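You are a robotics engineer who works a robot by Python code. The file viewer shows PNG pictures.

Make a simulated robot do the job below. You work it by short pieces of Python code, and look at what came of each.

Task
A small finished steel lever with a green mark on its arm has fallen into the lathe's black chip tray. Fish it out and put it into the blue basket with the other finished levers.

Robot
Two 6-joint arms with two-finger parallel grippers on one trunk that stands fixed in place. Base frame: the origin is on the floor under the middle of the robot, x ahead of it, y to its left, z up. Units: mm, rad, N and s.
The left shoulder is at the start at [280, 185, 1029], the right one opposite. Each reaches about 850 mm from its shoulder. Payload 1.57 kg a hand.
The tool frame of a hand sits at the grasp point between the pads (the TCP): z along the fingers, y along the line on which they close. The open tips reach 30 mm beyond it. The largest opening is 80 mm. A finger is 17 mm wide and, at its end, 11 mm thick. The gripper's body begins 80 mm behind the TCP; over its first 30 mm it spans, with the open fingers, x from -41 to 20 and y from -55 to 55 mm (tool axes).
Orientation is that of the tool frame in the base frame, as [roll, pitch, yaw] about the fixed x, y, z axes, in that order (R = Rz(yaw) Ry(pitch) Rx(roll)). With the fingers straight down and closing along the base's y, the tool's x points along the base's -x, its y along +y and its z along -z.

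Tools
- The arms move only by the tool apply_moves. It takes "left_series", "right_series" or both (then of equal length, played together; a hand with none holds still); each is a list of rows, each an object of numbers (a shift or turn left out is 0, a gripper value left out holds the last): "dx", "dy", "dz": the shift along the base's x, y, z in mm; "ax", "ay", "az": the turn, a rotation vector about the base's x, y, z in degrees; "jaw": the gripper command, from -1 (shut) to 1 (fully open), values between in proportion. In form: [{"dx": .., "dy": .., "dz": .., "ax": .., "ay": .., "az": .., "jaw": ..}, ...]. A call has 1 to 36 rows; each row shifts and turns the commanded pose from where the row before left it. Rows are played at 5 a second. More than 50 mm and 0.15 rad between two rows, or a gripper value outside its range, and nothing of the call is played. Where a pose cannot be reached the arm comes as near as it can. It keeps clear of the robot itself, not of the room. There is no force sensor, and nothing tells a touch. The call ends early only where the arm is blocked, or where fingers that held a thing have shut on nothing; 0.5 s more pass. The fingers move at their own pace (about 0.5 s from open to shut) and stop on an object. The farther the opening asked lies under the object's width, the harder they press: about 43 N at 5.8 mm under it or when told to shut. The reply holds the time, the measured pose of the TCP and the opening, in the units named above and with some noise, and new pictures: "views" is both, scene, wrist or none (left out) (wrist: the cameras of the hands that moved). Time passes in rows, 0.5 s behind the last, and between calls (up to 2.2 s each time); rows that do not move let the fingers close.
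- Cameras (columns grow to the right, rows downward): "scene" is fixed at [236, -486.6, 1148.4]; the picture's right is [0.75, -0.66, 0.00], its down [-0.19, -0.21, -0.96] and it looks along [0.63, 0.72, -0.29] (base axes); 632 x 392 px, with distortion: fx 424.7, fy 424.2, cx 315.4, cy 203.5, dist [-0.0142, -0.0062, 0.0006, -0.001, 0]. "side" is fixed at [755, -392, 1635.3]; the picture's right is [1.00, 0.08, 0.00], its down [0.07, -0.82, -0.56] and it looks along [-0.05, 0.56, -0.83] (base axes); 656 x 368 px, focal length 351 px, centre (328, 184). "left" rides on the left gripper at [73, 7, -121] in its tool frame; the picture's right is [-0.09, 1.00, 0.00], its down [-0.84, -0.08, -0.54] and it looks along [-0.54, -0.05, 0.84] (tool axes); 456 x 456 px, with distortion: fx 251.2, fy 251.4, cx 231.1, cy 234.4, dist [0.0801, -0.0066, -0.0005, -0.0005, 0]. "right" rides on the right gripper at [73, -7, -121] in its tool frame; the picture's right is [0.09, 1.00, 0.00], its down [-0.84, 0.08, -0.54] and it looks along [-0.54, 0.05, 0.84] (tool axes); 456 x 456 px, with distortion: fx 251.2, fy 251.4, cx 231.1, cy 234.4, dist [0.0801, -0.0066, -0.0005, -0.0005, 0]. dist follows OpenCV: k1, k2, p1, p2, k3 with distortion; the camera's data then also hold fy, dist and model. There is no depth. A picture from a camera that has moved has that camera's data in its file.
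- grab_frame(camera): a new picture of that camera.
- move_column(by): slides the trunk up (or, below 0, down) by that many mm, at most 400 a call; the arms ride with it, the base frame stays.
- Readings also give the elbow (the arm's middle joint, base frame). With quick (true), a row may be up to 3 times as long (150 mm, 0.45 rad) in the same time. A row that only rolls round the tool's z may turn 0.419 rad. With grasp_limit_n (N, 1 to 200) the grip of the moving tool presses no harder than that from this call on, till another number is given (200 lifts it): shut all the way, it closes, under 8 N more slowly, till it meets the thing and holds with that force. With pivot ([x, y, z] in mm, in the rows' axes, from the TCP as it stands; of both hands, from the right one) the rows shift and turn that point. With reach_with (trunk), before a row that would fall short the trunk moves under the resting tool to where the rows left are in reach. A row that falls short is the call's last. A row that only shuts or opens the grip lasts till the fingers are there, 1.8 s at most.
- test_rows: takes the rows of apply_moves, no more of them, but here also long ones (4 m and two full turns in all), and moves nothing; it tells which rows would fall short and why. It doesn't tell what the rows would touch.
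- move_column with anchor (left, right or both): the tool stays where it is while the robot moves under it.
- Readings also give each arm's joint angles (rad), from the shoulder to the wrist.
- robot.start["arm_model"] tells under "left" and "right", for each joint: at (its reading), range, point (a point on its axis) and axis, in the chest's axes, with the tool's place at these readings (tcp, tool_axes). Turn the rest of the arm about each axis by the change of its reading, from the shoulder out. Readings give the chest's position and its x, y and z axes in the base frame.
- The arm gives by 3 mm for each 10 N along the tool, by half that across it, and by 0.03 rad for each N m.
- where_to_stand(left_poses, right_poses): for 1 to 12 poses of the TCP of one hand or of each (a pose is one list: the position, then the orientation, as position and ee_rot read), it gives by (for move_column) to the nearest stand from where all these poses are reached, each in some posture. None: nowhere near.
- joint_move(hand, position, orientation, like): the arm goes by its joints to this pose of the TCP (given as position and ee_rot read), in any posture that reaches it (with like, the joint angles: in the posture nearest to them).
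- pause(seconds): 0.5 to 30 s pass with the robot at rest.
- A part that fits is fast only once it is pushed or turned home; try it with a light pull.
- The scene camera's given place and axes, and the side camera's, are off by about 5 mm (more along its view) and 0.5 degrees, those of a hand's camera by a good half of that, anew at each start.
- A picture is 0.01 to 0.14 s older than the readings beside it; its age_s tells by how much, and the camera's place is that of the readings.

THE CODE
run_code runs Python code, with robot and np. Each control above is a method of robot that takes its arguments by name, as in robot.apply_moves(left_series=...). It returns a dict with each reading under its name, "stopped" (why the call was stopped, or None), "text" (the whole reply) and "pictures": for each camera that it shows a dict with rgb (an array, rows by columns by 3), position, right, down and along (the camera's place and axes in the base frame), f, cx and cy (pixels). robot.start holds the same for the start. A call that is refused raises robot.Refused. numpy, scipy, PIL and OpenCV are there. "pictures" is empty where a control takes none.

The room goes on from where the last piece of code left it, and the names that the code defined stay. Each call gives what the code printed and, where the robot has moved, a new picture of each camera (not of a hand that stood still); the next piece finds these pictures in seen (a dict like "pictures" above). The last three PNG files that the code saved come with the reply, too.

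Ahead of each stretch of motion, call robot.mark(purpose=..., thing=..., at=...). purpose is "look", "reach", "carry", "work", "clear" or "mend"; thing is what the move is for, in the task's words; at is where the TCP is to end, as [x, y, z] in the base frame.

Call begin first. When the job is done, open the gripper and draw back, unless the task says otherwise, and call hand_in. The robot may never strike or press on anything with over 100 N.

Request:
begin()

```text
The code runs in /workdir/runs/start0.
time_s: 0.0
left_position: [546.8, 268.0, 1200.5]
left_ee_rot: [-3.14, 0.0, -3.142]
left_gripper_width: 80.0
left_joint angles: [0.298, -0.127, 0.0, 1.595, 0.0, 1.674, -0.298]
left_elbow: [274.0, 184.1, 1362.9]
right_position: [583.7, -176.0, 1119.7]
right_ee_rot: [-3.141, 0.001, -3.141]
right_gripper_width: 80.2
right_joint angles: [-0.031, -0.079, 0.0, 1.819, 0.0, 1.4, 0.031]
right_elbow: [288.7, -185.5, 1363.6]
trunk travel left (down, up): [-624.0, 366.0]
chest position: [279.4, -0.0, 1028.9]
chest axes: [[1.0, -0.0002, -0.0001], [0.0002, 1.0, 0.0], [0.0001, 0.0, 1.0]]
at 0 s; pictures: scene, right, left, side
```

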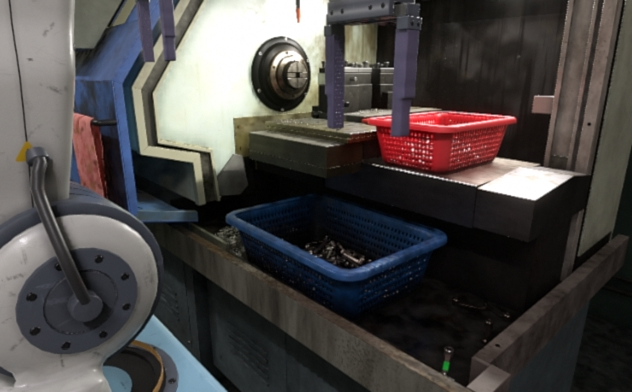

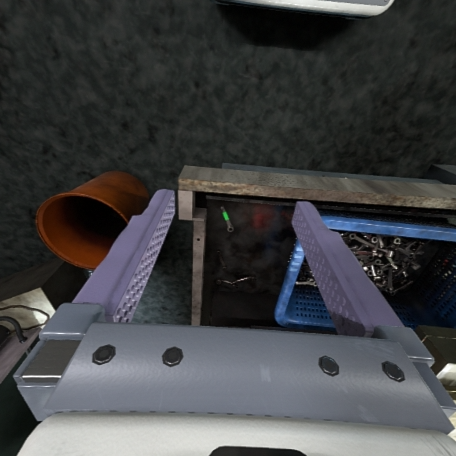

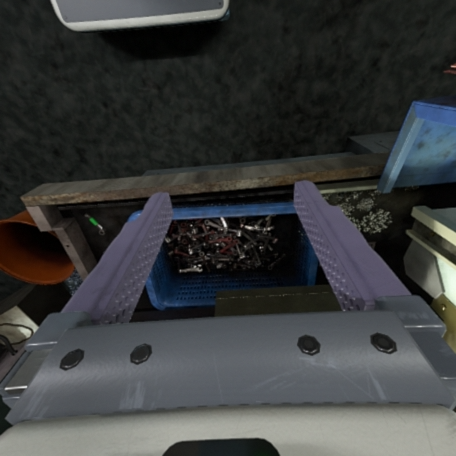

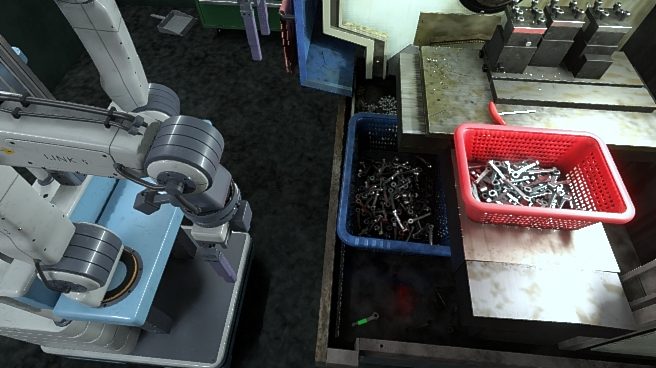

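```python
from PIL import Image
import cv2
S=robot.start
print(S.keys())
P=S['pictures']
for k,p in P.items():
    print(k,{a:(b if a!='rgb' else b.shape) for a,b in p.items()})
print(S['arm_model'])
def crop(p,box,s,name,gam=1.0):
    im=p['rgb'][box[1]:box[3],box[0]:box[2]].astype(float)/255
    im=(im**gam*255).astype(np.uint8)
    im=cv2.resize(im,None,fx=s,fy=s,interpolation=cv2.INTER_CUBIC)
    Image.fromarray(im).save(name)
crop(P['scene'],(380,270,540,392),6,'a.png',0.6)
crop(P['side'],(310,250,470,368),6,'b.png',0.6)
crop(P['right'],(170,160,310,300),6,'c.png',0.6)
```

```text
dict_keys(['stopped', 'text', 'time_s', 'left_position', 'left_ee_rot', 'left_gripper_width', 'left_joint angles', 'left_elbow', 'right_position', 'right_ee_rot', 'right_gripper_width', 'right_joint angles', 'right_elbow', 'trunk travel left (down, up)', 'chest position', 'chest axes', 'pictures', 'arm_model'])
scene {'position': array([ 236. , -486.6, 1148.4]), 'right': array([ 0.7496, -0.6619,  0.    ]), 'down': array([-0.1897, -0.2149, -0.958 ]), 'along': array([ 0.6341,  0.7182, -0.2866]), 'f': 424.7, 'cx': 315.4, 'cy': 203.5, 'fy': 424.2, 'dist': array([-0.0142, -0.0062,  0.0006, -0.001 ,  0.    ]), 'model': 'radial', 'age_s': 0.059, 'rgb': (392, 632, 3)}
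right {'position': array([ 509.2, -184.2, 1240.7]), 'right': array([-0.0903,  0.9959, -0.0016]), 'down': array([0.8367, 0.0768, 0.5422]), 'along': array([ 0.5402,  0.0477, -0.8403]), 'f': 251.2, 'cx': 231.1, 'cy': 234.4, 'fy': 251.4, 'dist': array([ 0.0801, -0.0066, -0.0005, -0.0005,  0.    ]), 'model': 'radial', 'age_s': 0.053, 'rgb': (456, 456, 3)}
left {'position': array([ 474.4,  273.8, 1321.7]), 'right': array([0.0924, 0.9957, 0.0011]), 'down': array([ 0.8369, -0.0782,  0.5417]), 'along': array([ 0.5394, -0.0491, -0.8406]), 'f': 251.2, 'cx': 231.1, 'cy': 234.4, 'fy': 251.4, 'dist': array([ 0.0801, -0.0066, -0.0005, -0.0005,  0.    ]), 'model': 'radial', 'age_s': 0.04, 'rgb': (456, 456, 3)}
side {'position': array([ 755. , -392. , 1635.3]), 'right': array([0.9965, 0.0841, 0.    ]), 'down': array([ 0.0695, -0.8233, -0.5634]), 'along': array([-0.0474,  0.5614, -0.8262]), 'f': 350.6, 'cx': 328.0, 'cy': 184.0, 'age_s': 0.069, 'rgb': (368, 656, 3)}
{'left': {'at': [0.29793, -0.12706, 0.0, 1.59488, -0.00017, 1.67395, -0.2981], 'range': [[-1.95477, 1.95477], [-0.31416, 2.70526], [0.0, 0.0], [0.03491, 2.56563], [-2.86234, 2.86234], [-2.00713, 2.00713], [-3.00197, 3.00197]], 'point': [[-0.1, 185.0, -99.9], [-0.1, 185.0, 0.1], [-12.0, 181.3, 97.9], [-6.2, 183.1, 330.6], [78.9, 209.3, 375.5], [267.4, 267.1, 395.9], [267.4, 267.1, 325.9]], 'axis': [[-0.0001, 0.0, 1.0], [-0.2935, 0.956, 0.0], [0.0, 0.0, 0.0], [-0.2935, 0.956, 0.0], [-0.9509, -0.2919, -0.1029], [-0.2935, 0.956, 0.0001], [0.0002, 0.0, 1.0]], 'slides': [False, False, False, False, False, False, False], 'tcp': [267.3, 267.1, 170.9], 'tool_axes': [[-1.0, 0.0002, 0.0002], [0.0002, 1.0, 0.0], [-0.0002, 0.0, -1.0]]}, 'right': {'at': [-0.03089, -0.07784, 0.0, 1.81916, -0.00017, 1.40028, 0.03124], 'range': [[-1.95477, 1.95477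], [-0.31416, 2.70526], [0.0, 0.0], [0.03491, 2.56563], [-2.86234, 2.86234], [-2.00713, 2.00713], [-3.00197, 3.00197]], 'point': [[-0.1, -185.0, -99.9], [-0.1, -185.0, 0.1], [-7.7, -185.2, 98.4], [9.7, -184.7, 330.5], [107.6, -181.7, 349.6], [302.8, -175.6, 316.0], [302.8, -175.6, 246.0]], 'axis': [[0.0001, 0.0, -1.0], [-0.031, 0.9995, 0.0], [0.0, 0.0, 0.0], [-0.031, 0.9995, 0.0], [0.985, 0.0305, -0.1696], [-0.031, 0.9995, -0.0001], [0.0002, -0.0001, -1.0]], 'slides': [False, False, False, False, False, False, False], 'tcp': [302.8, -175.6, 91.0], 'tool_axes': [[-1.0, 0.0003, -0.0002], [0.0003, 1.0, -0.0001], [0.0002, -0.0001, -1.0]]}}
at 0 s; pictures: a.png, b.png, c.png
```

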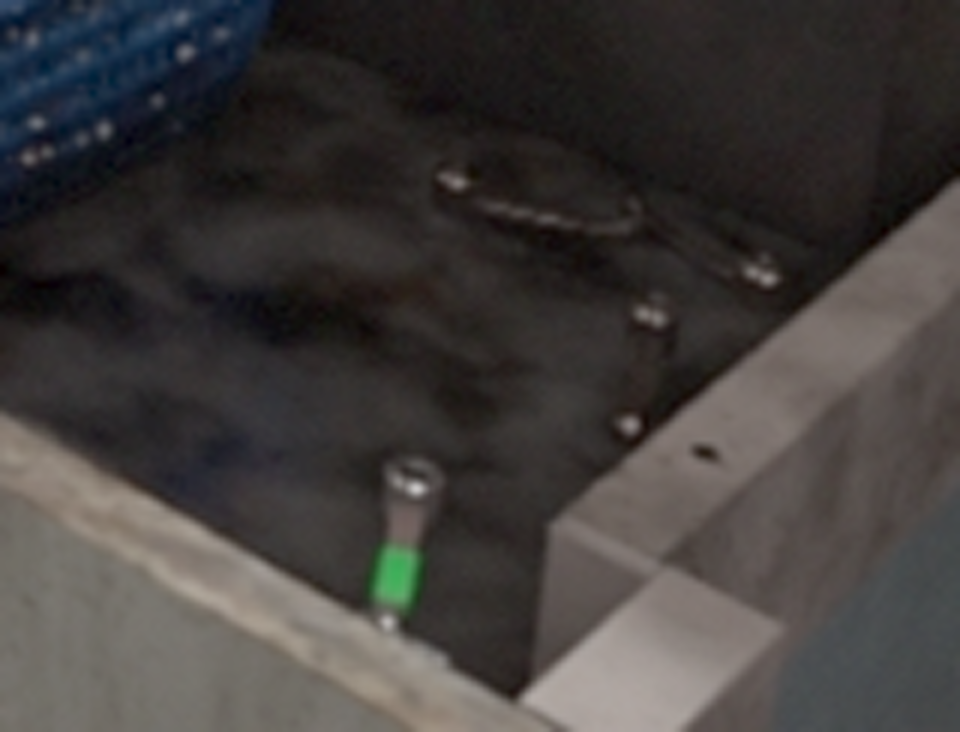

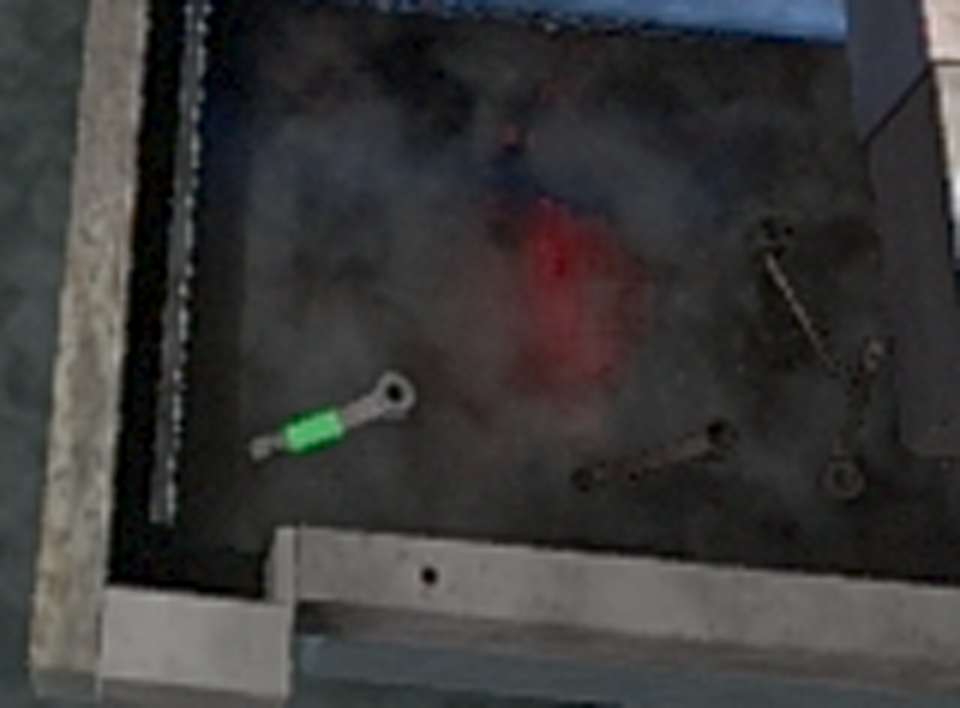

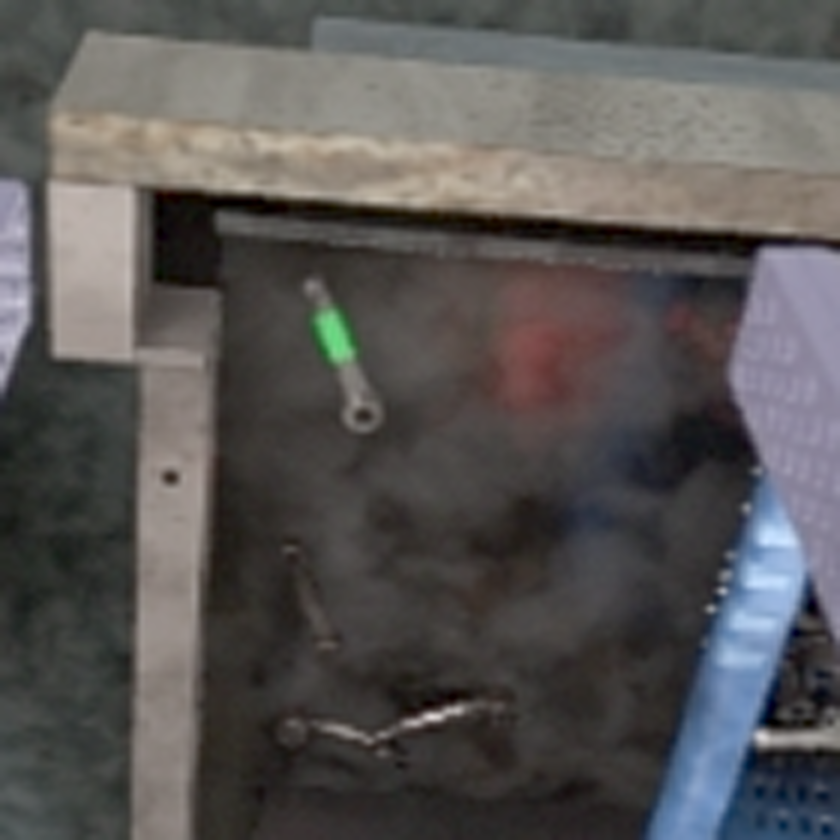

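```python
def ray(p,u,v):
    K=np.array([[p['f'],0,p['cx']],[0,p.get('fy',p['f']),p['cy']],[0,0,1.]])
    d=np.array(p.get('dist',np.zeros(5)),float)
    x,y=cv2.undistortPoints(np.array([[[u,v]]],float),K,d)[0,0]
    r=x*np.array(p['right'])+y*np.array(p['down'])+np.array(p['along'])
    return np.array(p['position'],float),r/np.linalg.norm(r)
def proj(p,X):
    X=np.atleast_2d(np.array(X,float))-p['position']
    c=np.stack([X@p['right'],X@p['down'],X@p['along']],1)
    K=np.array([[p['f'],0,p['cx']],[0,p.get('fy',p['f']),p['cy']],[0,0,1.]])
    d=np.array(p.get('dist',np.zeros(5)),float)
    return cv2.projectPoints(c,np.zeros(3),np.zeros(3),K,d)[0][:,0]
def tri(obs):
    A=np.zeros((3,3));b=np.zeros(3);R=[]
    for p,u,v in obs:
        o,r=ray(p,u,v);M=np.eye(3)-np.outer(r,r);A+=M;b+=M@o;R.append((o,M))
    X=np.linalg.solve(A,b)
    return X.round(1),[round(float(np.linalg.norm(M@(X-o))),1) for o,M in R]
def onz(p,u,v,z):
    o,r=ray(p,u,v);return (o+r*(z-o[2])/r[2]).round(1)
def green(p,box=None):
    im=p['rgb'].astype(int)
    m=(im[...,1]>im[...,0]+40)&(im[...,1]>im[...,2]+30)&(im[...,1]>80)
    if box is not None:
        mm=np.zeros_like(m);mm[box[1]:box[3],box[0]:box[2]]=1;m&=mm
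    v,u=np.nonzero(m);return u.mean(),v.mean(),len(u)
G={'scene':green(P['scene'],(420,340,470,390)),'side':green(P['side'],(340,300,390,340)),'right':green(P['right'],(200,190,260,250)),'left':green(P['left'],(70,200,120,240))}
print(G)
print('green',tri([(P[k],g[0],g[1]) for k,g in G.items()]))
import itertools
for a,b in itertools.combinations(G,2): print(a,b,tri([(P[k],G[k][0],G[k][1]) for k in (a,b)]))
def A(u,v):return (P['scene'],380+(u+.5)/6-.5,270+(v+.5)/6-.5)
def B(u,v):return (P['side'],310+(u+.5)/6-.5,250+(v+.5)/6-.5)
def C(u,v):return (P['right'],170+(u+.5)/6-.5,160+(v+.5)/6-.5)
print('eye',tri([A(413,475),B(394,393),C(362,414)]))
print('small',tri([A(387,622),B(260,448),C(314,288)]))
print('hole in wall',tri([A(705,453),B(429,575),C(170,477)]))
print('wall inner near corner',tri([A(552,525),B(298,527),C(213,364)]))
print('block outer corner',tri([A(782,627),B(290,695),C(53,357)]))
print('front rim inner',tri([B(104,590),C(137,184)]),tri([A(520,697),B(104,590),C(137,184)]))
print('front rim outer corner',tri([B(30,665),C(52,113)]))
print('lip end',tri([B(163,522),C(218,222)]))
crop(P['scene'],(210,180,460,330),4,'a.png',0.6)
crop(P['side'],(310,90,480,270),5,'b.png',0.6)
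crop(P['left'],(10,150,340,330),3,'c.png',0.6)
```

```text
{'scene': (np.float64(445.5), np.float64(365.5), 46), 'side': (np.float64(361.88235294117646), np.float64(321.1764705882353), 34), 'right': (np.float64(225.32432432432432), np.float64(215.56756756756758), 37), 'left': (np.float64(93.10714285714286), np.float64(221.10714285714286), 28)}
green (array([ 821.3, -167.1,  663.5]), [1.5, 6.4, 5.0, 7.6])
scene side (array([ 826.3, -163.1,  661.1]), [1.4, 1.4])
scene right (array([ 819. , -170.5,  668.9]), [1.9, 1.9])
scene left (array([ 816. , -167.2,  664.9]), [4.0, 4.0])
side right (array([ 823.4, -167.7,  668.2]), [4.6, 4.6])
side left (array([ 820.1, -164.7,  661. ]), [6.3, 6.3])
right left (array([ 821.7, -171.4,  656.5]), [4.9, 4.9])
eye (array([ 857.5, -151.2,  673.9]), [1.4, 5.1, 5.8])
small (array([ 800.7, -177.7,  667.1]), [0.7, 4.9, 4.6])
hole in wall (array([ 867.4, -231.6,  719.4]), [0.7, 4.5, 4.5])
wall inner near corner (array([ 814.9, -216.1,  713.1]), [1.3, 3.9, 4.4])
block outer corner (array([ 813.8, -278.8,  718.6]), [1.2, 4.0, 4.1])
front rim inner (array([ 738. , -247.1,  720.9]), [3.5, 3.5]) (array([ 738.4, -247.5,  719.4]), [0.8, 3.9, 3.2])
front rim outer corner (array([ 711.8, -276.7,  726.1]), [3.1, 3.1])
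lip end (array([ 759.5, -217.4,  702.2]), [4.6, 4.6])
at 0 s; pictures: a.png, b.png, c.png
```

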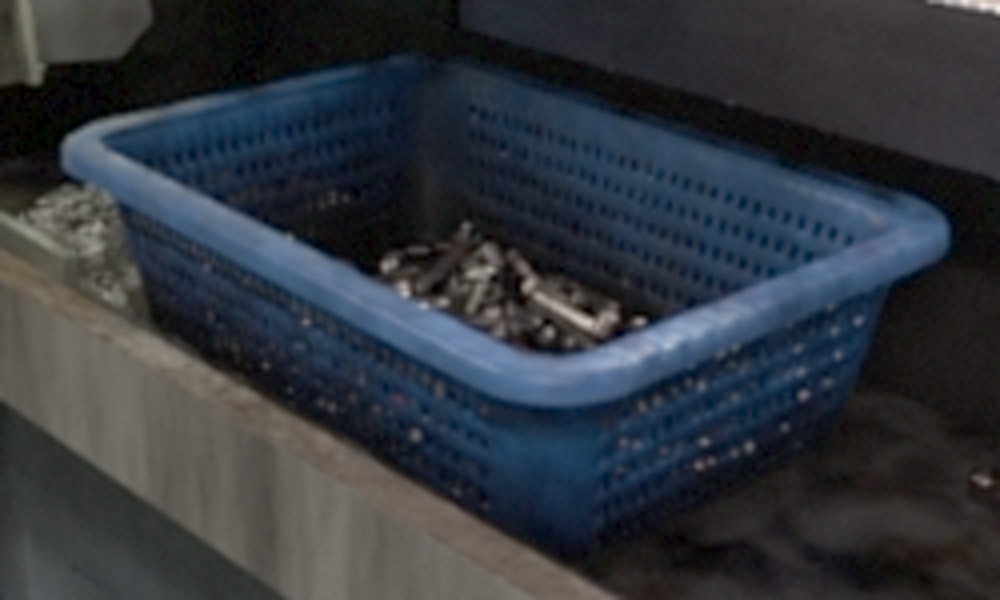

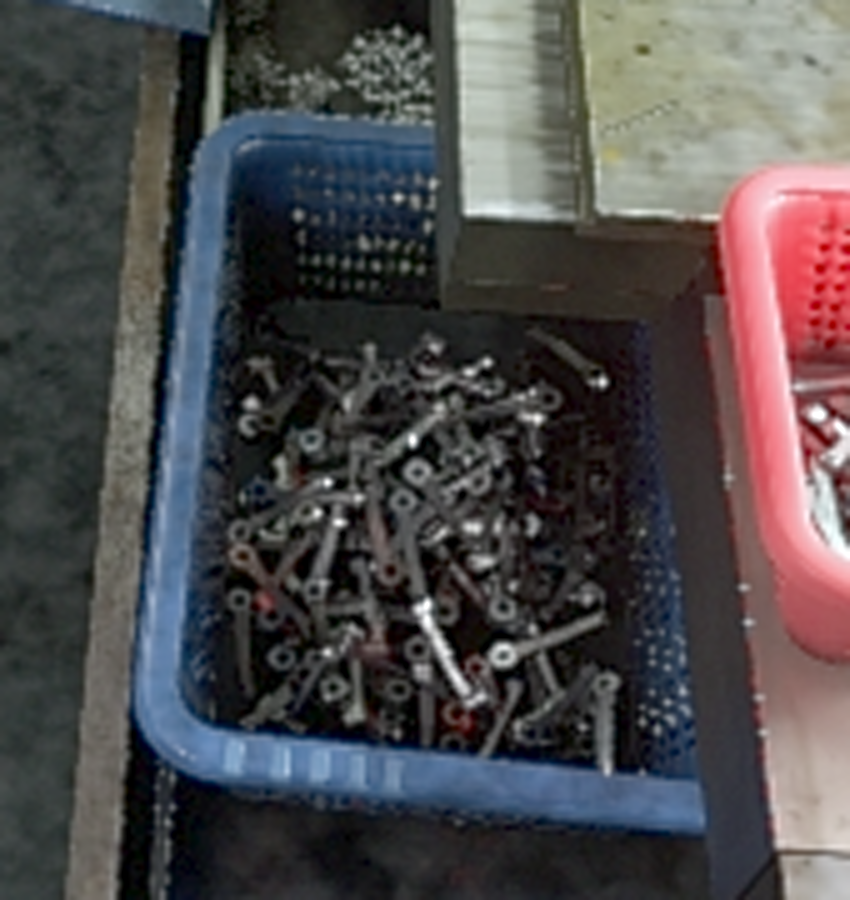

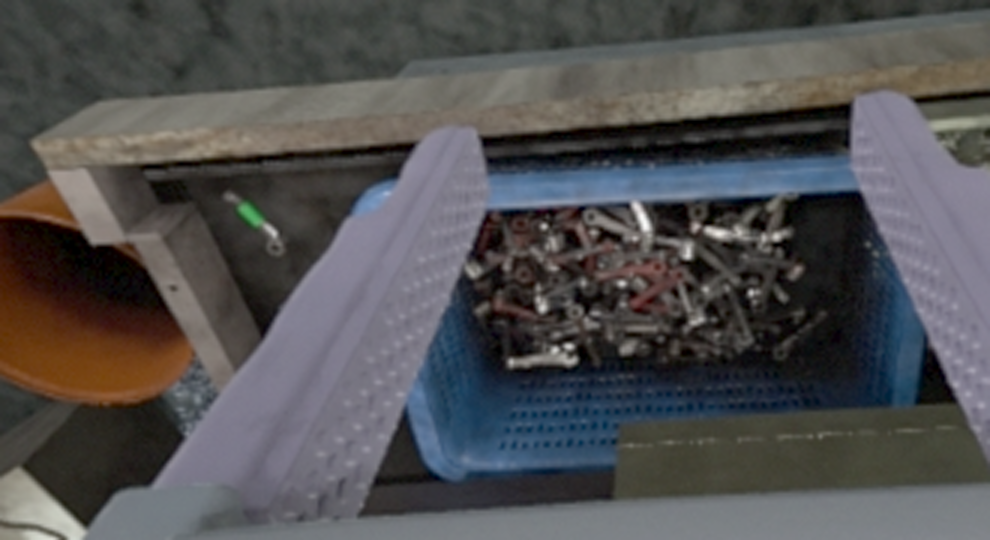

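```python
def A2(u,v):return (P['scene'],210+(u+.5)/4-.5,180+(v+.5)/4-.5)
def B2(u,v):return (P['side'],310+(u+.5)/5-.5,90+(v+.5)/5-.5)
def L2(u,v):return (P['left'],10+(u+.5)/3-.5,150+(v+.5)/3-.5)
print('near right corner',tri([A2(560,370),B2(175,745)]))
print('near left corner',tri([A2(85,138),B2(225,135)]))
print('far right corner',tri([A2(925,215),L2(440,465),(P['right'],281,321)]))
print('slide corner top',tri([(P['scene'],326,148),B2(463,218)]))
print('slide corner bottom',tri([(P['scene'],326,177),B2(441,306),L2(620,424)]))
print('table near corner',tri([(P['scene'],535,200),(P['side'],473,317)]))
print('table seam',tri([(P['scene'],478,188),(P['side'],465,260)]))
for uv in [(175,745),(225,135),(700,800),(435,135)]: print(onz(*B2(*uv),790))
from scipy.spatial.transform import Rotation as Rot
yaw=np.radians(25)
R0=Rot.from_euler('xyz',S['right_ee_rot'])
Rg=Rot.from_rotvec([0,0,yaw])*R0
e=list(Rg.as_euler('xyz'))
print(robot.where_to_stand(right_poses=[[830,-163,690]+e,[830,-163,880]+e,[860,130,880]+e,[860,130,760]+e]))
print(robot.test_rows(right_series=[dict(dx=246,dy=13,dz=-280,az=25),dict(dz=-150)]))
```

```text
near right corner (array([763.6,  11.1, 797.4]), [2.4, 2.4])
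near left corner (array([771.3, 452.5, 801.9]), [1.5, 1.5])
far right corner (array([1039. ,   -3. ,  806.3]), [4.3, 7.8, 4.7])
slide corner top (array([886.6, 212.1, 993.1]), [1.5, 1.5])
slide corner bottom (array([881.7, 206.8, 925.8]), [2.6, 6.1, 7.5])
table near corner (array([1017.8, -200.7,  936.1]), [0.5, 0.5])
table seam (array([1018.4,  -87.4,  936.9]), [1.7, 1.7])
[764.8  12.3 790. ]
[772.5 462.9 790. ]
[1037.4    4.1  790. ]
[913.  474.8 790. ]
{'stopped': None, 'text': 'by: None', 'by': None, 'pictures': {}}
{'stopped': None, 'text': 'every row is in reach', 'every row is in reach': '', 'pictures': {}}
at 0 s; pictures: scene, side
```

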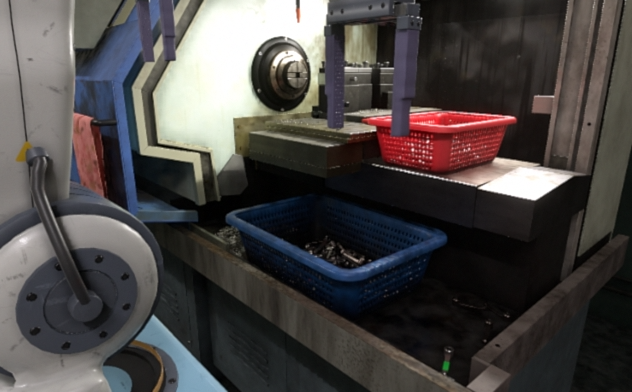

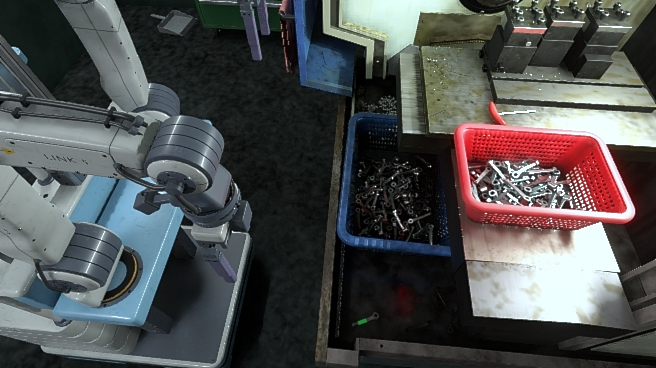

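```python
for pos in [[830,-163,690],[830,-163,880],[860,130,880],[860,130,760],[850,100,860],[850,100,770],[840,90,860],[840,90,760],[830,100,770]]:
    print(pos,robot.where_to_stand(right_poses=[pos+e])['by'])
for tgt in [(850,100),(840,90),(860,110),(830,110)]:
    r=robot.test_rows(right_series=[dict(dx=246,dy=13,dz=-280,az=25),dict(dz=-150),dict(dz=180),dict(dx=tgt[0]-830,dy=tgt[1]+163),dict(dz=-110)])
    print(tgt,r['text'])
```

```text
[830, -163, 690] -100.0
[830, -163, 880] 0.0
[860, 130, 880] None
[860, 130, 760] None
[850, 100, 860] None
[850, 100, 770] None
[840, 90, 860] None
[840, 90, 760] None
[830, 100, 770] None
(850, 100) right hand would fall short: row 4, 5 (row 4: the arm is stretched; short by 29.0 mm and 0.0 rad; no clear posture reaches the last pose from here; it does with the tool turned by [0.489, -0.175, 0.0] rad about the base axes; with reach_with the robot looks for a place from which the rows are in reach)
(840, 90) right hand would fall short: row 4 (row 4: the arm is stretched; short by 3.0 mm and 0.0 rad; another posture of the arm reaches the last pose; with reach_with the robot looks for a place from which the rows are in reach)
(860, 110) right hand would fall short: row 4, 5 (row 4: the arm is stretched; short by 56.0 mm and 0.0 rad; no clear posture reaches the last pose from here; it does with the tool turned by [0.489, -0.175, 0.0] rad about the base axes; with reach_with the robot looks for a place from which the rows are in reach)
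(830, 110) right hand would fall short: row 4 (row 4: the arm is stretched; short by 3.0 mm and 0.0 rad; another posture of the arm reaches the last pose; with reach_with the robot looks for a place from which the rows are in reach)
at 0 s; pictures: scene, side
```

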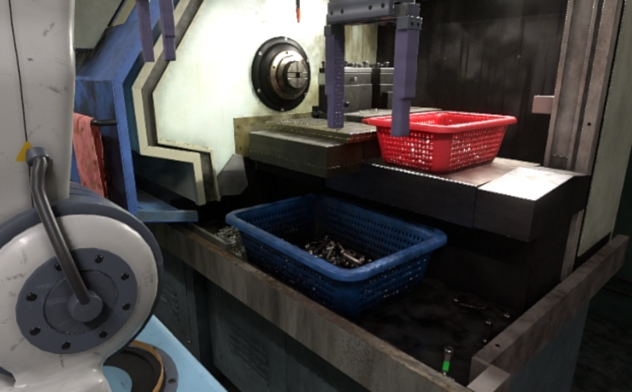

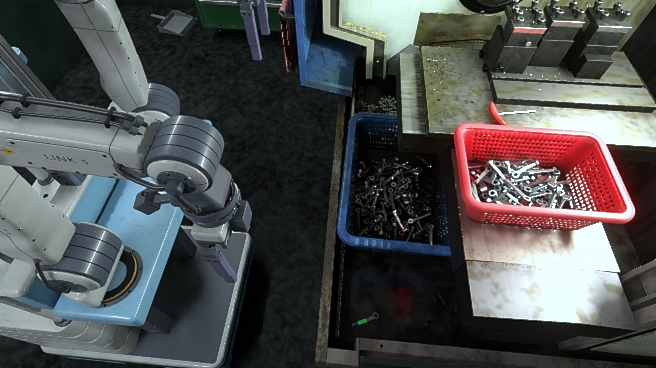

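```python
cmd=dict(p=np.array(S['right_position'],float),R=Rot.from_euler('xyz',S['right_ee_rot']),jaw=1.0)
Rdown=Rot.from_matrix(np.diag([-1.,1,-1]))
def ease(n):
    t=np.arange(1,n+1)/n; return (1-np.cos(np.pi*t))/2
def mkrows(ps,Rs,jaws):
    rows=[];p=cmd['p'];R=cmd['R']
    for q,Q,j in zip(ps,Rs,jaws):
        d=q-p;a=np.degrees((Q*R.inv()).as_rotvec())
        rows.append(dict(dx=float(d[0]),dy=float(d[1]),dz=float(d[2]),ax=float(a[0]),ay=float(a[1]),az=float(a[2]),jaw=float(j)))
        p,R=q,Q
    return rows
def bez(pts,s):
    pts=np.array(pts,float)
    from scipy.special import comb
    n=len(pts)-1;t=np.linspace(0,1,400)
    c=sum(comb(n,i)*(t**i*(1-t)**(n-i))[:,None]*pts[i] for i in range(n+1))
    L=np.r_[0,np.cumsum(np.linalg.norm(np.diff(c,axis=0),axis=1))];L/=L[-1]
    return np.stack([np.interp(s,L,c[:,k]) for k in range(3)],1)
def slerp(R0,R1,s):
    v=(R1*R0.inv()).as_rotvec();return [Rot.from_rotvec(v*x)*R0 for x in s]
def go(ps,Rs,jaws,**kw):
    rows=mkrows(ps,Rs,jaws)
    r=robot.apply_moves(right_series=rows,**kw)
    cmd.update(p=np.array(ps[-1]),R=Rs[-1],jaw=jaws[-1])
    print(r['text'])
    return r
for k,o in (('side',(B(394,393),B(260,448))),('right',(C(362,414),C(314,288))),('left',(L2(276,247),L2(229,197)))):
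    a,b=onz(*o[0],670),onz(*o[1],668);d=a-b;print(k,a,b,np.degrees(np.arctan2(d[1],d[0])))
s=ease(15)
ps=bez([cmd['p'],[800,-166,960],[826,-165,775]],s)
R1=Rot.from_rotvec([0,0,np.radians(25)])*Rdown
Rs=slerp(cmd['R'],R1,s);jaws=1-s
t=robot.test_rows(right_series=mkrows(ps,Rs,jaws));print(t['text'])
if 'every row' in t['text']:
    robot.mark(purpose='reach',thing='steel lever with the green mark',at=[826,-165,692])
    r1=go(ps,Rs,jaws,views='both')
```

```text
side [ 860.1 -145.4  670. ] [ 802.1 -173.   668. ] 25.44800482675942
right [ 858.  -156.6  670. ] [ 799.  -182.2  668. ] 23.455940181388474
left [ 848.  -150.6  670. ] [ 790.2 -174.2  668. ] 22.210414647211838
every row is in reach
time_s: 3.6
left_position: [547.0, 268.0, 1200.3]
left_ee_rot: [-3.14, 0.0, -3.142]
left_gripper_width: 80.0
left_joint angles: [0.297, -0.127, 0.0, 1.595, 0.0, 1.674, -0.298]
left_elbow: [274.0, 184.1, 1362.9]
right_position: [826.2, -164.5, 774.9]
right_ee_rot: [3.137, 0.001, -2.708]
right_gripper_width: 39.8
right_joint angles: [-0.037, 1.044, 0.0, 1.239, 0.005, 0.859, -0.401]
right_elbow: [582.4, -174.6, 1163.0]
right joints allow a turn about the tool's z of: [3.316, -2.618]
trunk travel left (down, up): [-624.0, 366.0]
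chest position: [279.4, 0.1, 1028.9]
chest axes: [[1.0, 0.0, -0.0001], [0.0, 1.0, 0.0], [0.0001, 0.0, 1.0]]
at 4 s; pictures: scene, right, side
```

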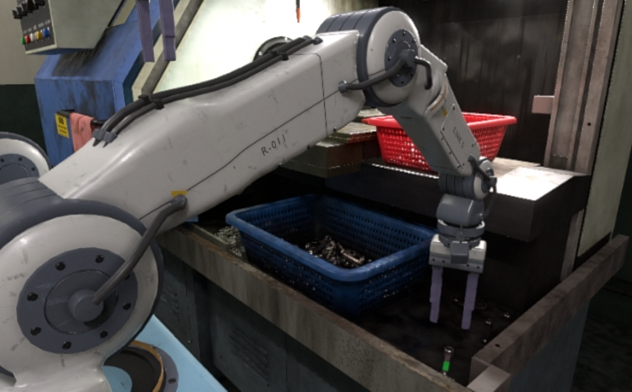

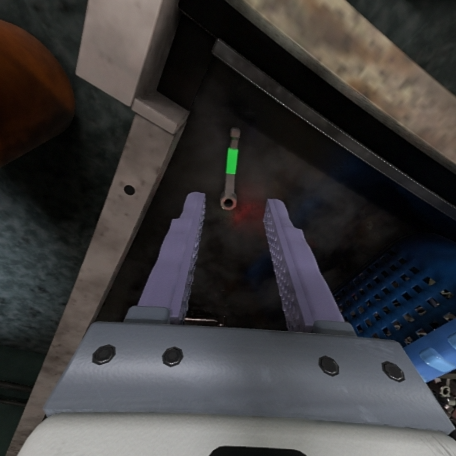

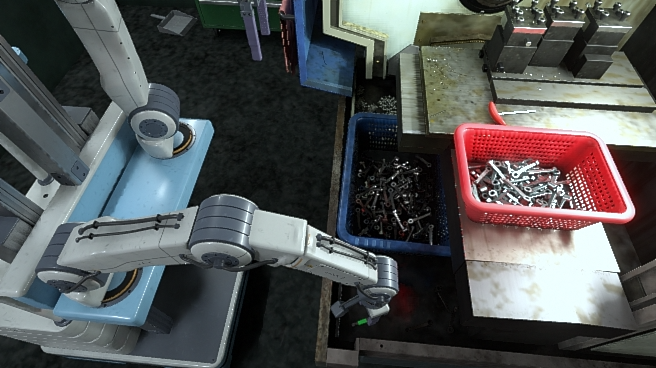

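```python
Q=dict(seen)
def avg(cam,n=6):
    fr=[robot.grab_frame(camera=cam)['pictures'][cam] for _ in range(n)]
    p=dict(fr[0]);p['rgb']=np.mean([f['rgb'] for f in fr],0).round().astype(np.uint8)
    for k in ('position','right','down','along'):p[k]=np.mean([f[k] for f in fr],0)
    return p
Q['right']=avg('right');Q['scene']=avg('scene')
print({k:v for k,v in Q['right'].items() if k!='rgb'})
g=green(Q['right'],(200,120,260,200));print(g)
print(tri([(Q['right'],g[0],g[1]),(P['scene'],*G['scene'][:2])]))
print(tri([(Q['right'],g[0],g[1]),(P['side'],*G['side'][:2])]))
print(tri([(Q['right'],g[0],g[1]),(P['right'],*G['right'][:2])]))
print(tri([(Q['right'],g[0],g[1]),(P['left'],*G['left'][:2])]))
for name,r,pp in (('start',S,P),('now',r1,Q)):
    T=np.array(r['right_position']);R=Rot.from_euler('xyz',r['right_ee_rot']);w=r['right_gripper_width']/2
    pts=[T+R.apply([x,sy*y,30]) for sy in(1,-1) for y in (w,w+11) for x in (8.5,-8.5)]
    print(name,proj(pp['scene'],pts).round(1).tolist());print(proj(pp['right'],pts).round(1).tolist())
crop(Q['right'],(170,110,300,240),7,'a.png',0.7)
crop(Q['scene'],(410,280,520,392),8,'b.png',0.6)
crop(P['scene'],(315,80,425,150),8,'c.png',0.7)
```

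```text
{'position': array([ 761.9, -201.8,  896.6]), 'right': array([-0.5023,  0.8647,  0.0025]), 'down': array([0.7268, 0.4207, 0.5429]), 'along': array([ 0.4684,  0.2745, -0.8398]), 'f': 251.2, 'cx': 231.1, 'cy': 234.4, 'fy': 251.4, 'dist': array([ 0.0801, -0.0066, -0.0005, -0.0005,  0.    ]), 'model': 'radial', 'age_s': 0.04}
(np.float64(231.4494382022472), np.float64(160.7191011235955), 267)
(array([ 821.6, -166.6,  664.9]), [0.5, 0.5])
(array([ 825.4, -162.3,  653.8]), [2.4, 2.4])
(array([ 817.2, -170.1,  677.1]), [2.2, 2.2])
(array([ 818.6, -166.8,  660.2]), [4.0, 4.0])
start [[334.8, 130.4], [345.3, 129.2], [328.2, 129.5], [338.7, 128.4], [390.3, 137.7], [400.8, 136.1], [399.1, 138.8], [409.5, 137.2]]
[[296.1, 199.2], [290.3, 221.7], [312.8, 200.4], [306.1, 223.0], [172.1, 188.7], [173.2, 212.4], [154.4, 187.1], [156.5, 211.0]]
now [[437.1, 323.9], [438.6, 318.9], [430.6, 322.4], [432.2, 317.5], [461.5, 329.2], [462.5, 324.0], [468.4, 330.7], [469.2, 325.5]]
[[262.3, 195.3], [258.3, 218.1], [279.0, 196.7], [274.1, 219.4], [201.1, 189.9], [200.4, 213.3], [183.8, 188.3], [184.1, 211.9]]
at 4 s; pictures: a.png, b.png, c.png
```

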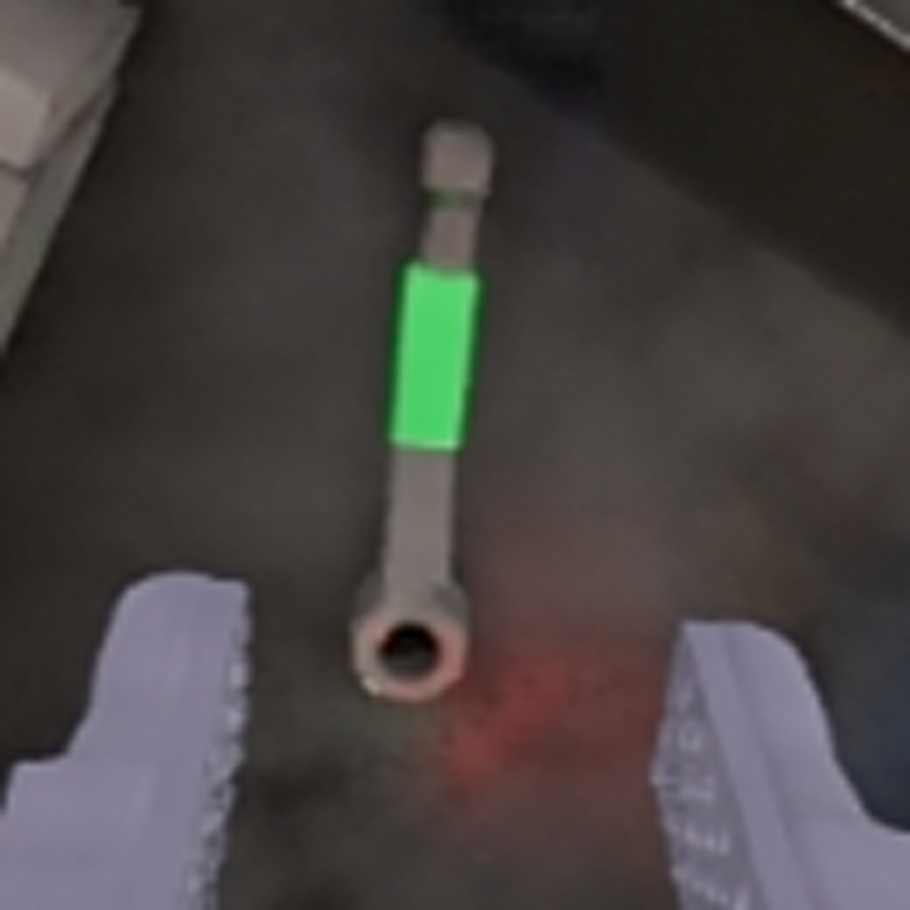

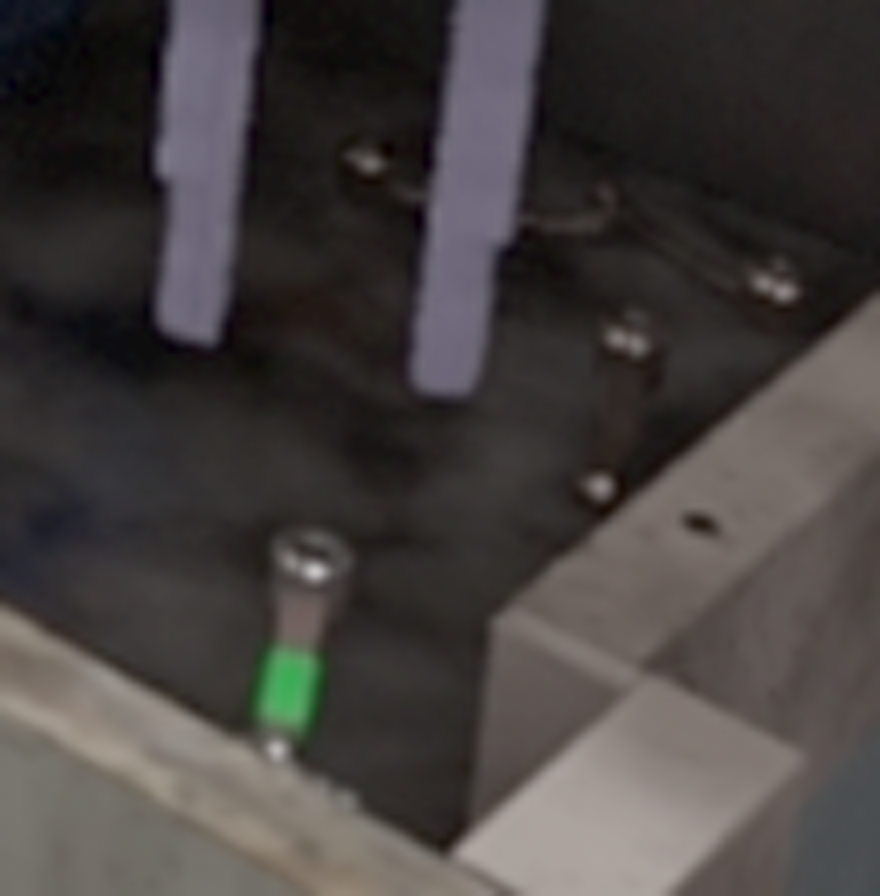

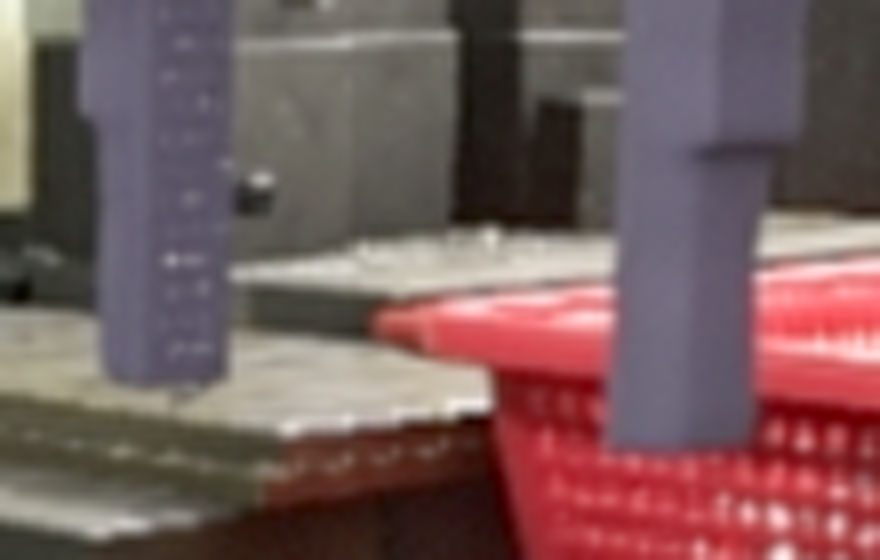

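```python
from scipy.optimize import least_squares
crop(Q['right'],(60,20,260,220),5,'a.png',0.7)
def cv(x0,y0,s):return lambda u,v:(x0+(u+.5)/s-.5,y0+(v+.5)/s-.5)
qa=cv(170,110,7);qb=cv(410,280,8);pc=cv(315,80,8)
views={'scene':('scene',P['scene']),'side':('side',P['side']),'r0':('right',P['right']),'r1':('right',Q['right']),'l0':('left',P['left'])}
pts={
'green':{'scene':G['scene'][:2],'side':G['side'][:2],'r0':G['right'][:2],'l0':G['left'][:2],'r1':g[:2]},
'eye':{'scene':qb(311,553),'side':B(394,393)[1:],'r0':C(362,414)[1:],'l0':L2(276,247)[1:],'r1':qa(409,650)},
'small':{'side':B(260,448)[1:],'r0':C(314,288)[1:],'l0':L2(229,197)[1:],'r1':qa(457,160)},
'hole':{'scene':qb(701,523),'side':B(429,575)[1:],'r0':C(170,477)[1:],'l0':L2(173,288)[1:],'r1':(129.3,189.8)},
'blk':{'scene':qb(805,757),'side':B(290,695)[1:],'r0':C(53,357)[1:],'r1':(76,78)},
}
known=[]
def tip(r,sy):
    T=np.array(r['right_position']);R=Rot.from_euler('xyz',r['right_ee_rot']);w=r['right_gripper_width']/2
    return T+R.apply([8.5,sy*w,30])
known+=[('r1',tip(r1,-1),qa(247,583)),('r1',tip(r1,1),qa(683,622)),('scene',tip(r1,1),qb(217,348)),('scene',tip(r1,-1),qb(413,391)),('scene',tip(S,1),pc(155,388)),('scene',tip(S,-1),pc(608,447))]
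cams=['scene','side','right','left']
def corr(p,x):
    M=np.stack([p['right'],p['down'],p['along']],1)
    q=dict(p);q['position']=p['position']+M@x[:3];M2=M@Rot.from_rotvec(np.radians(x[3:])).as_matrix()
    q['right'],q['down'],q['along']=M2.T;return q
def solve():
    names=list(pts)
    X0=np.concatenate([np.zeros(24)]+[tri([(views[v][1],*uv) for v,uv in pts[n].items()])[0] for n in names])
    sig=np.array([4,4,7,.4,.4,.4]*2+[2.2,2.2,3.5,.22,.22,.22]*2)
    def res(x):
        cs={v:corr(p,x[6*cams.index(c):6*cams.index(c)+6]) for v,(c,p) in views.items()}
        o=[x[:24]/sig]
        for i,n in enumerate(names):
            for v,uv in pts[n].items(): o.append((proj(cs[v],x[24+3*i:27+3*i])[0]-uv)/(0.8 if n in('small','blk') else 0.45))
        for v,X,uv in known:o.append((proj(cs[v],X)[0]-uv)/1.0)
        return np.concatenate(o)
    so=least_squares(res,X0);cov=np.linalg.inv(so.jac.T@so.jac);sd=np.sqrt(np.diag(cov))
    print('cost',so.cost,len(so.fun)-len(X0));print(so.x[:24].reshape(4,6).round(2))
    for i,n in enumerate(names):print(n,so.x[24+3*i:27+3*i].round(1),sd[24+3*i:27+3*i].round(1))
    return so.x
X=solve()
```

```text
cost 14.227203301385074 43
[[ 0.1   0.6   2.74 -0.17  0.07 -0.02]
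 [-0.88  1.41  0.6  -0.26 -0.24  0.01]
 [-4.45 -1.64 -2.82 -0.03  0.66  0.01]
 [-0.17  2.1   0.18 -0.27 -0.01 -0.17]]
green [ 820.6 -168.6  663.8] [0.9 0.7 2. ]
eye [ 854.9 -152.4  672.9] [1.  0.8 2. ]
small [ 797.7 -178.8  666.5] [1.1 0.9 3.3]
hole [ 864.8 -232.6  718.4] [1.1 0.7 1.9]
blk [ 813.  -279.9  716.4] [1.  0.9 2.1]
at 4 s; pictures: a.png
```

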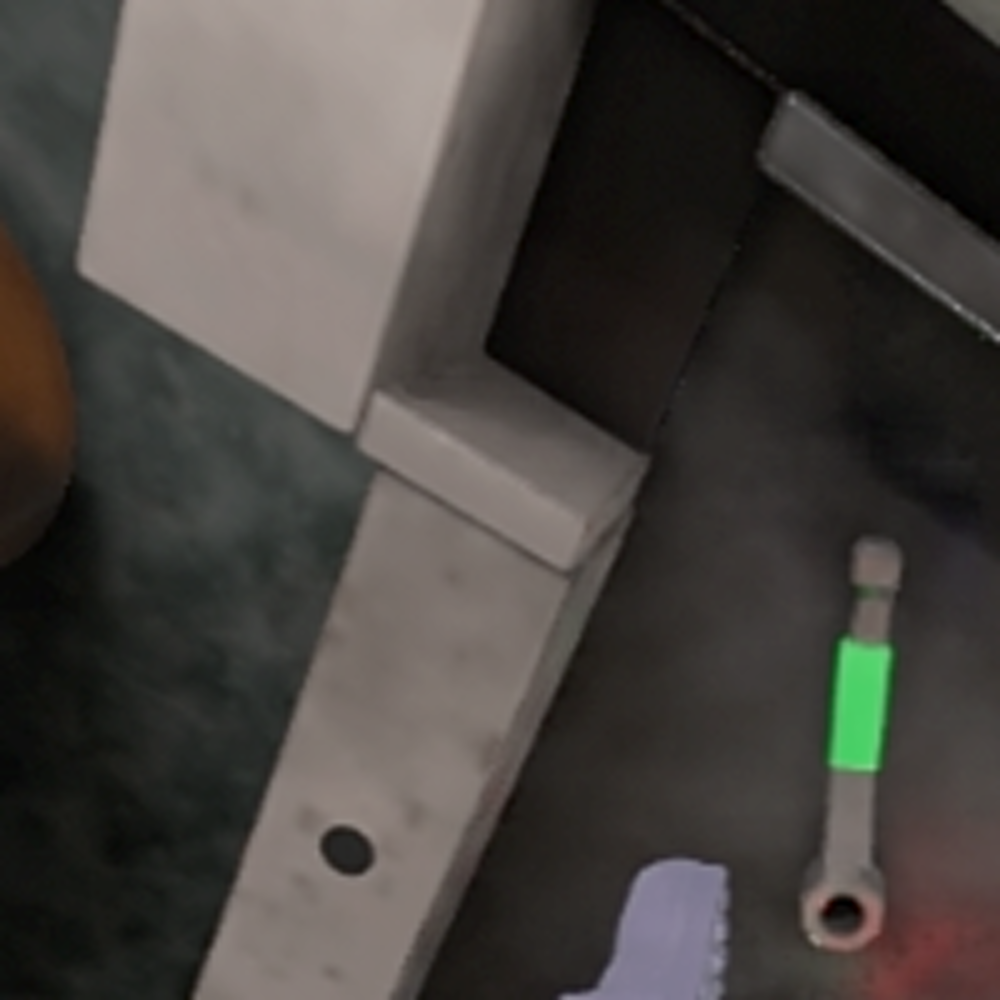

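```python
robot.mark(purpose='reach',thing='steel lever with the green mark',at=[831,-163.6,691])
s=ease(8)
ps=bez([cmd['p'],[831,-163.6,740],[831,-163.6,691]],s)
r2=go(ps,[cmd['R']]*8,-0.25*s,views='both')
```

```text
time_s: 5.9
left_position: [547.0, 268.0, 1200.3]
left_ee_rot: [-3.14, 0.0, -3.142]
left_gripper_width: 80.0
left_joint angles: [0.297, -0.127, 0.0, 1.595, 0.0, 1.674, -0.298]
left_elbow: [274.0, 184.1, 1362.9]
right_position: [830.4, -163.2, 690.4]
right_ee_rot: [3.137, -0.001, -2.708]
right_gripper_width: 29.9
right_joint angles: [-0.038, 1.244, 0.0, 1.127, 0.005, 0.771, -0.4]
right_elbow: [601.2, -171.5, 1102.3]
right joints allow a turn about the tool's z of: [3.316, -2.618]
trunk travel left (down, up): [-624.0, 366.0]
chest position: [279.4, 0.1, 1028.9]
chest axes: [[1.0, 0.0, -0.0001], [0.0, 1.0, 0.0], [0.0001, 0.0, 1.0]]
at 6 s; pictures: scene, right, side
```

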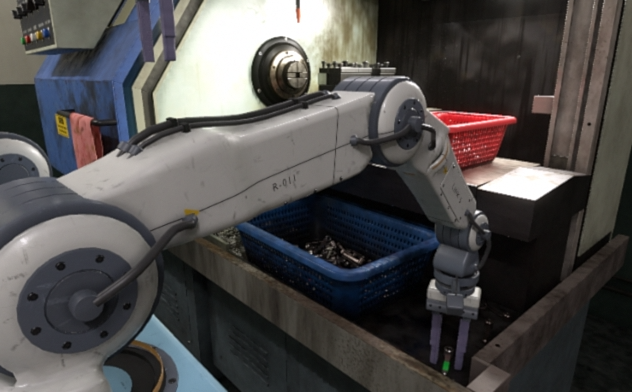

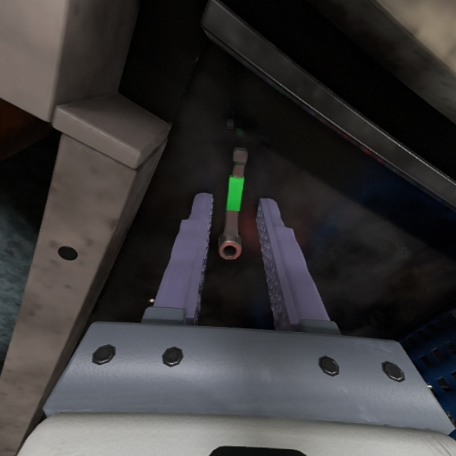

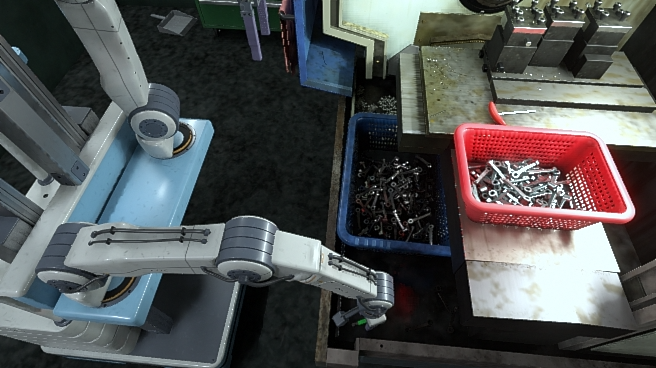

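```python
W={'right':avg('right'),'scene':avg('scene')}
g2=green(W['right'],(200,150,270,230));print(g2)
crop(W['right'],(170,135,300,265),7,'a.png',0.7)
crop(W['scene'],(415,320,485,390),12,'b.png',0.6)
views['r2']=('right',W['right'])
pts['green']['r2']=g2[:2];pts['eye']['r2']=(229.6,249.8);pts['small']['r2']=(239.8,157);pts['hole']['r2']=(67.5,252.8)
X=solve()
```

```text
(np.float64(234.58403361344537), np.float64(193.1218487394958), 476)
cost 24.035235000571625 51
[[ 0.25  0.49  2.85 -0.2   0.07 -0.15]
 [-0.82  1.59  1.52 -0.31 -0.24 -0.01]
 [-3.67 -1.71 -3.47 -0.05  0.49 -0.36]
 [-0.48  2.29 -0.01 -0.29 -0.06 -0.19]]
green [ 820.7 -169.7  664.4] [0.9 0.6 1.8]
eye [ 854.9 -153.3  673.8] [1.  0.7 1.8]
small [ 798.4 -179.8  668. ] [1.  0.8 3. ]
hole [ 864.7 -233.1  719.4] [1.  0.6 1.6]
blk [ 813.3 -280.4  717. ] [1.  0.8 2. ]
at 6 s; pictures: a.png, b.png
```

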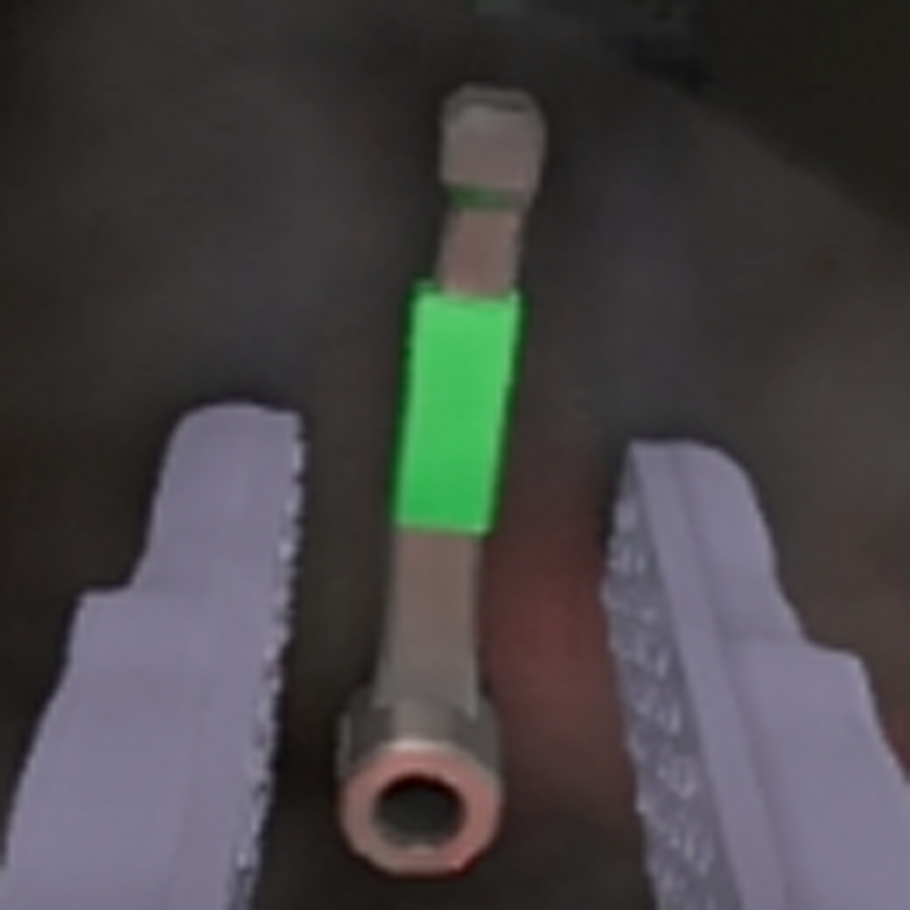

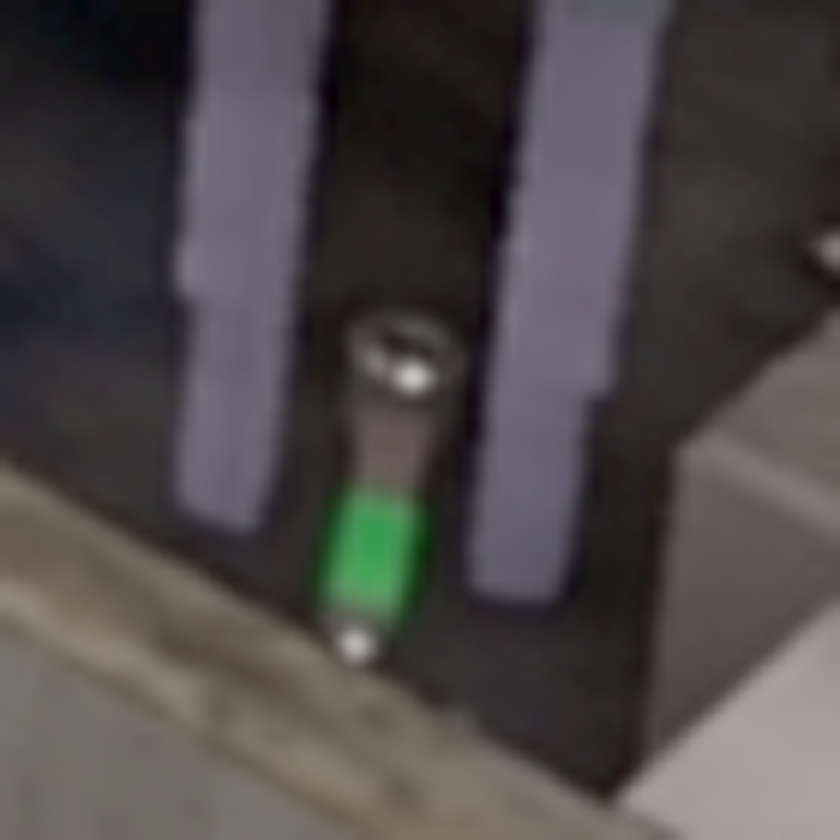

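```python
p=np.array([831.3,-164.4,689.0])
robot.mark(purpose='reach',thing='steel lever with the green mark',at=p.tolist())
r3=go([p,p],[cmd['R']]*2,[-0.4,-1],views='both',grasp_limit_n=25)
crop(avg('right',3),(170,135,300,265),7,'a.png',0.7)
crop(avg('scene',3),(415,320,485,390),12,'b.png',0.6)
```

```text
time_s: 7.1
left_position: [546.8, 268.0, 1200.3]
left_ee_rot: [-3.14, 0.0, -3.142]
left_gripper_width: 80.0
left_joint angles: [0.297, -0.127, 0.0, 1.595, 0.0, 1.674, -0.298]
left_elbow: [274.0, 184.1, 1362.9]
right_position: [830.5, -164.3, 691.1]
right_ee_rot: [3.139, -0.001, -2.708]
right_gripper_width: 8.8
right_joint angles: [-0.037, 1.25, 0.0, 1.121, 0.002, 0.771, -0.4]
right_elbow: [602.3, -172.3, 1101.3]
right joints allow a turn about the tool's z of: [3.316, -2.618]
trunk travel left (down, up): [-624.0, 366.0]
chest position: [279.3, 0.1, 1028.9]
chest axes: [[1.0, 0.0, 0.0], [0.0, 1.0, 0.0], [0.0, 0.0, 1.0]]
at 7 s; pictures: scene, right, side, a.png, b.png
```

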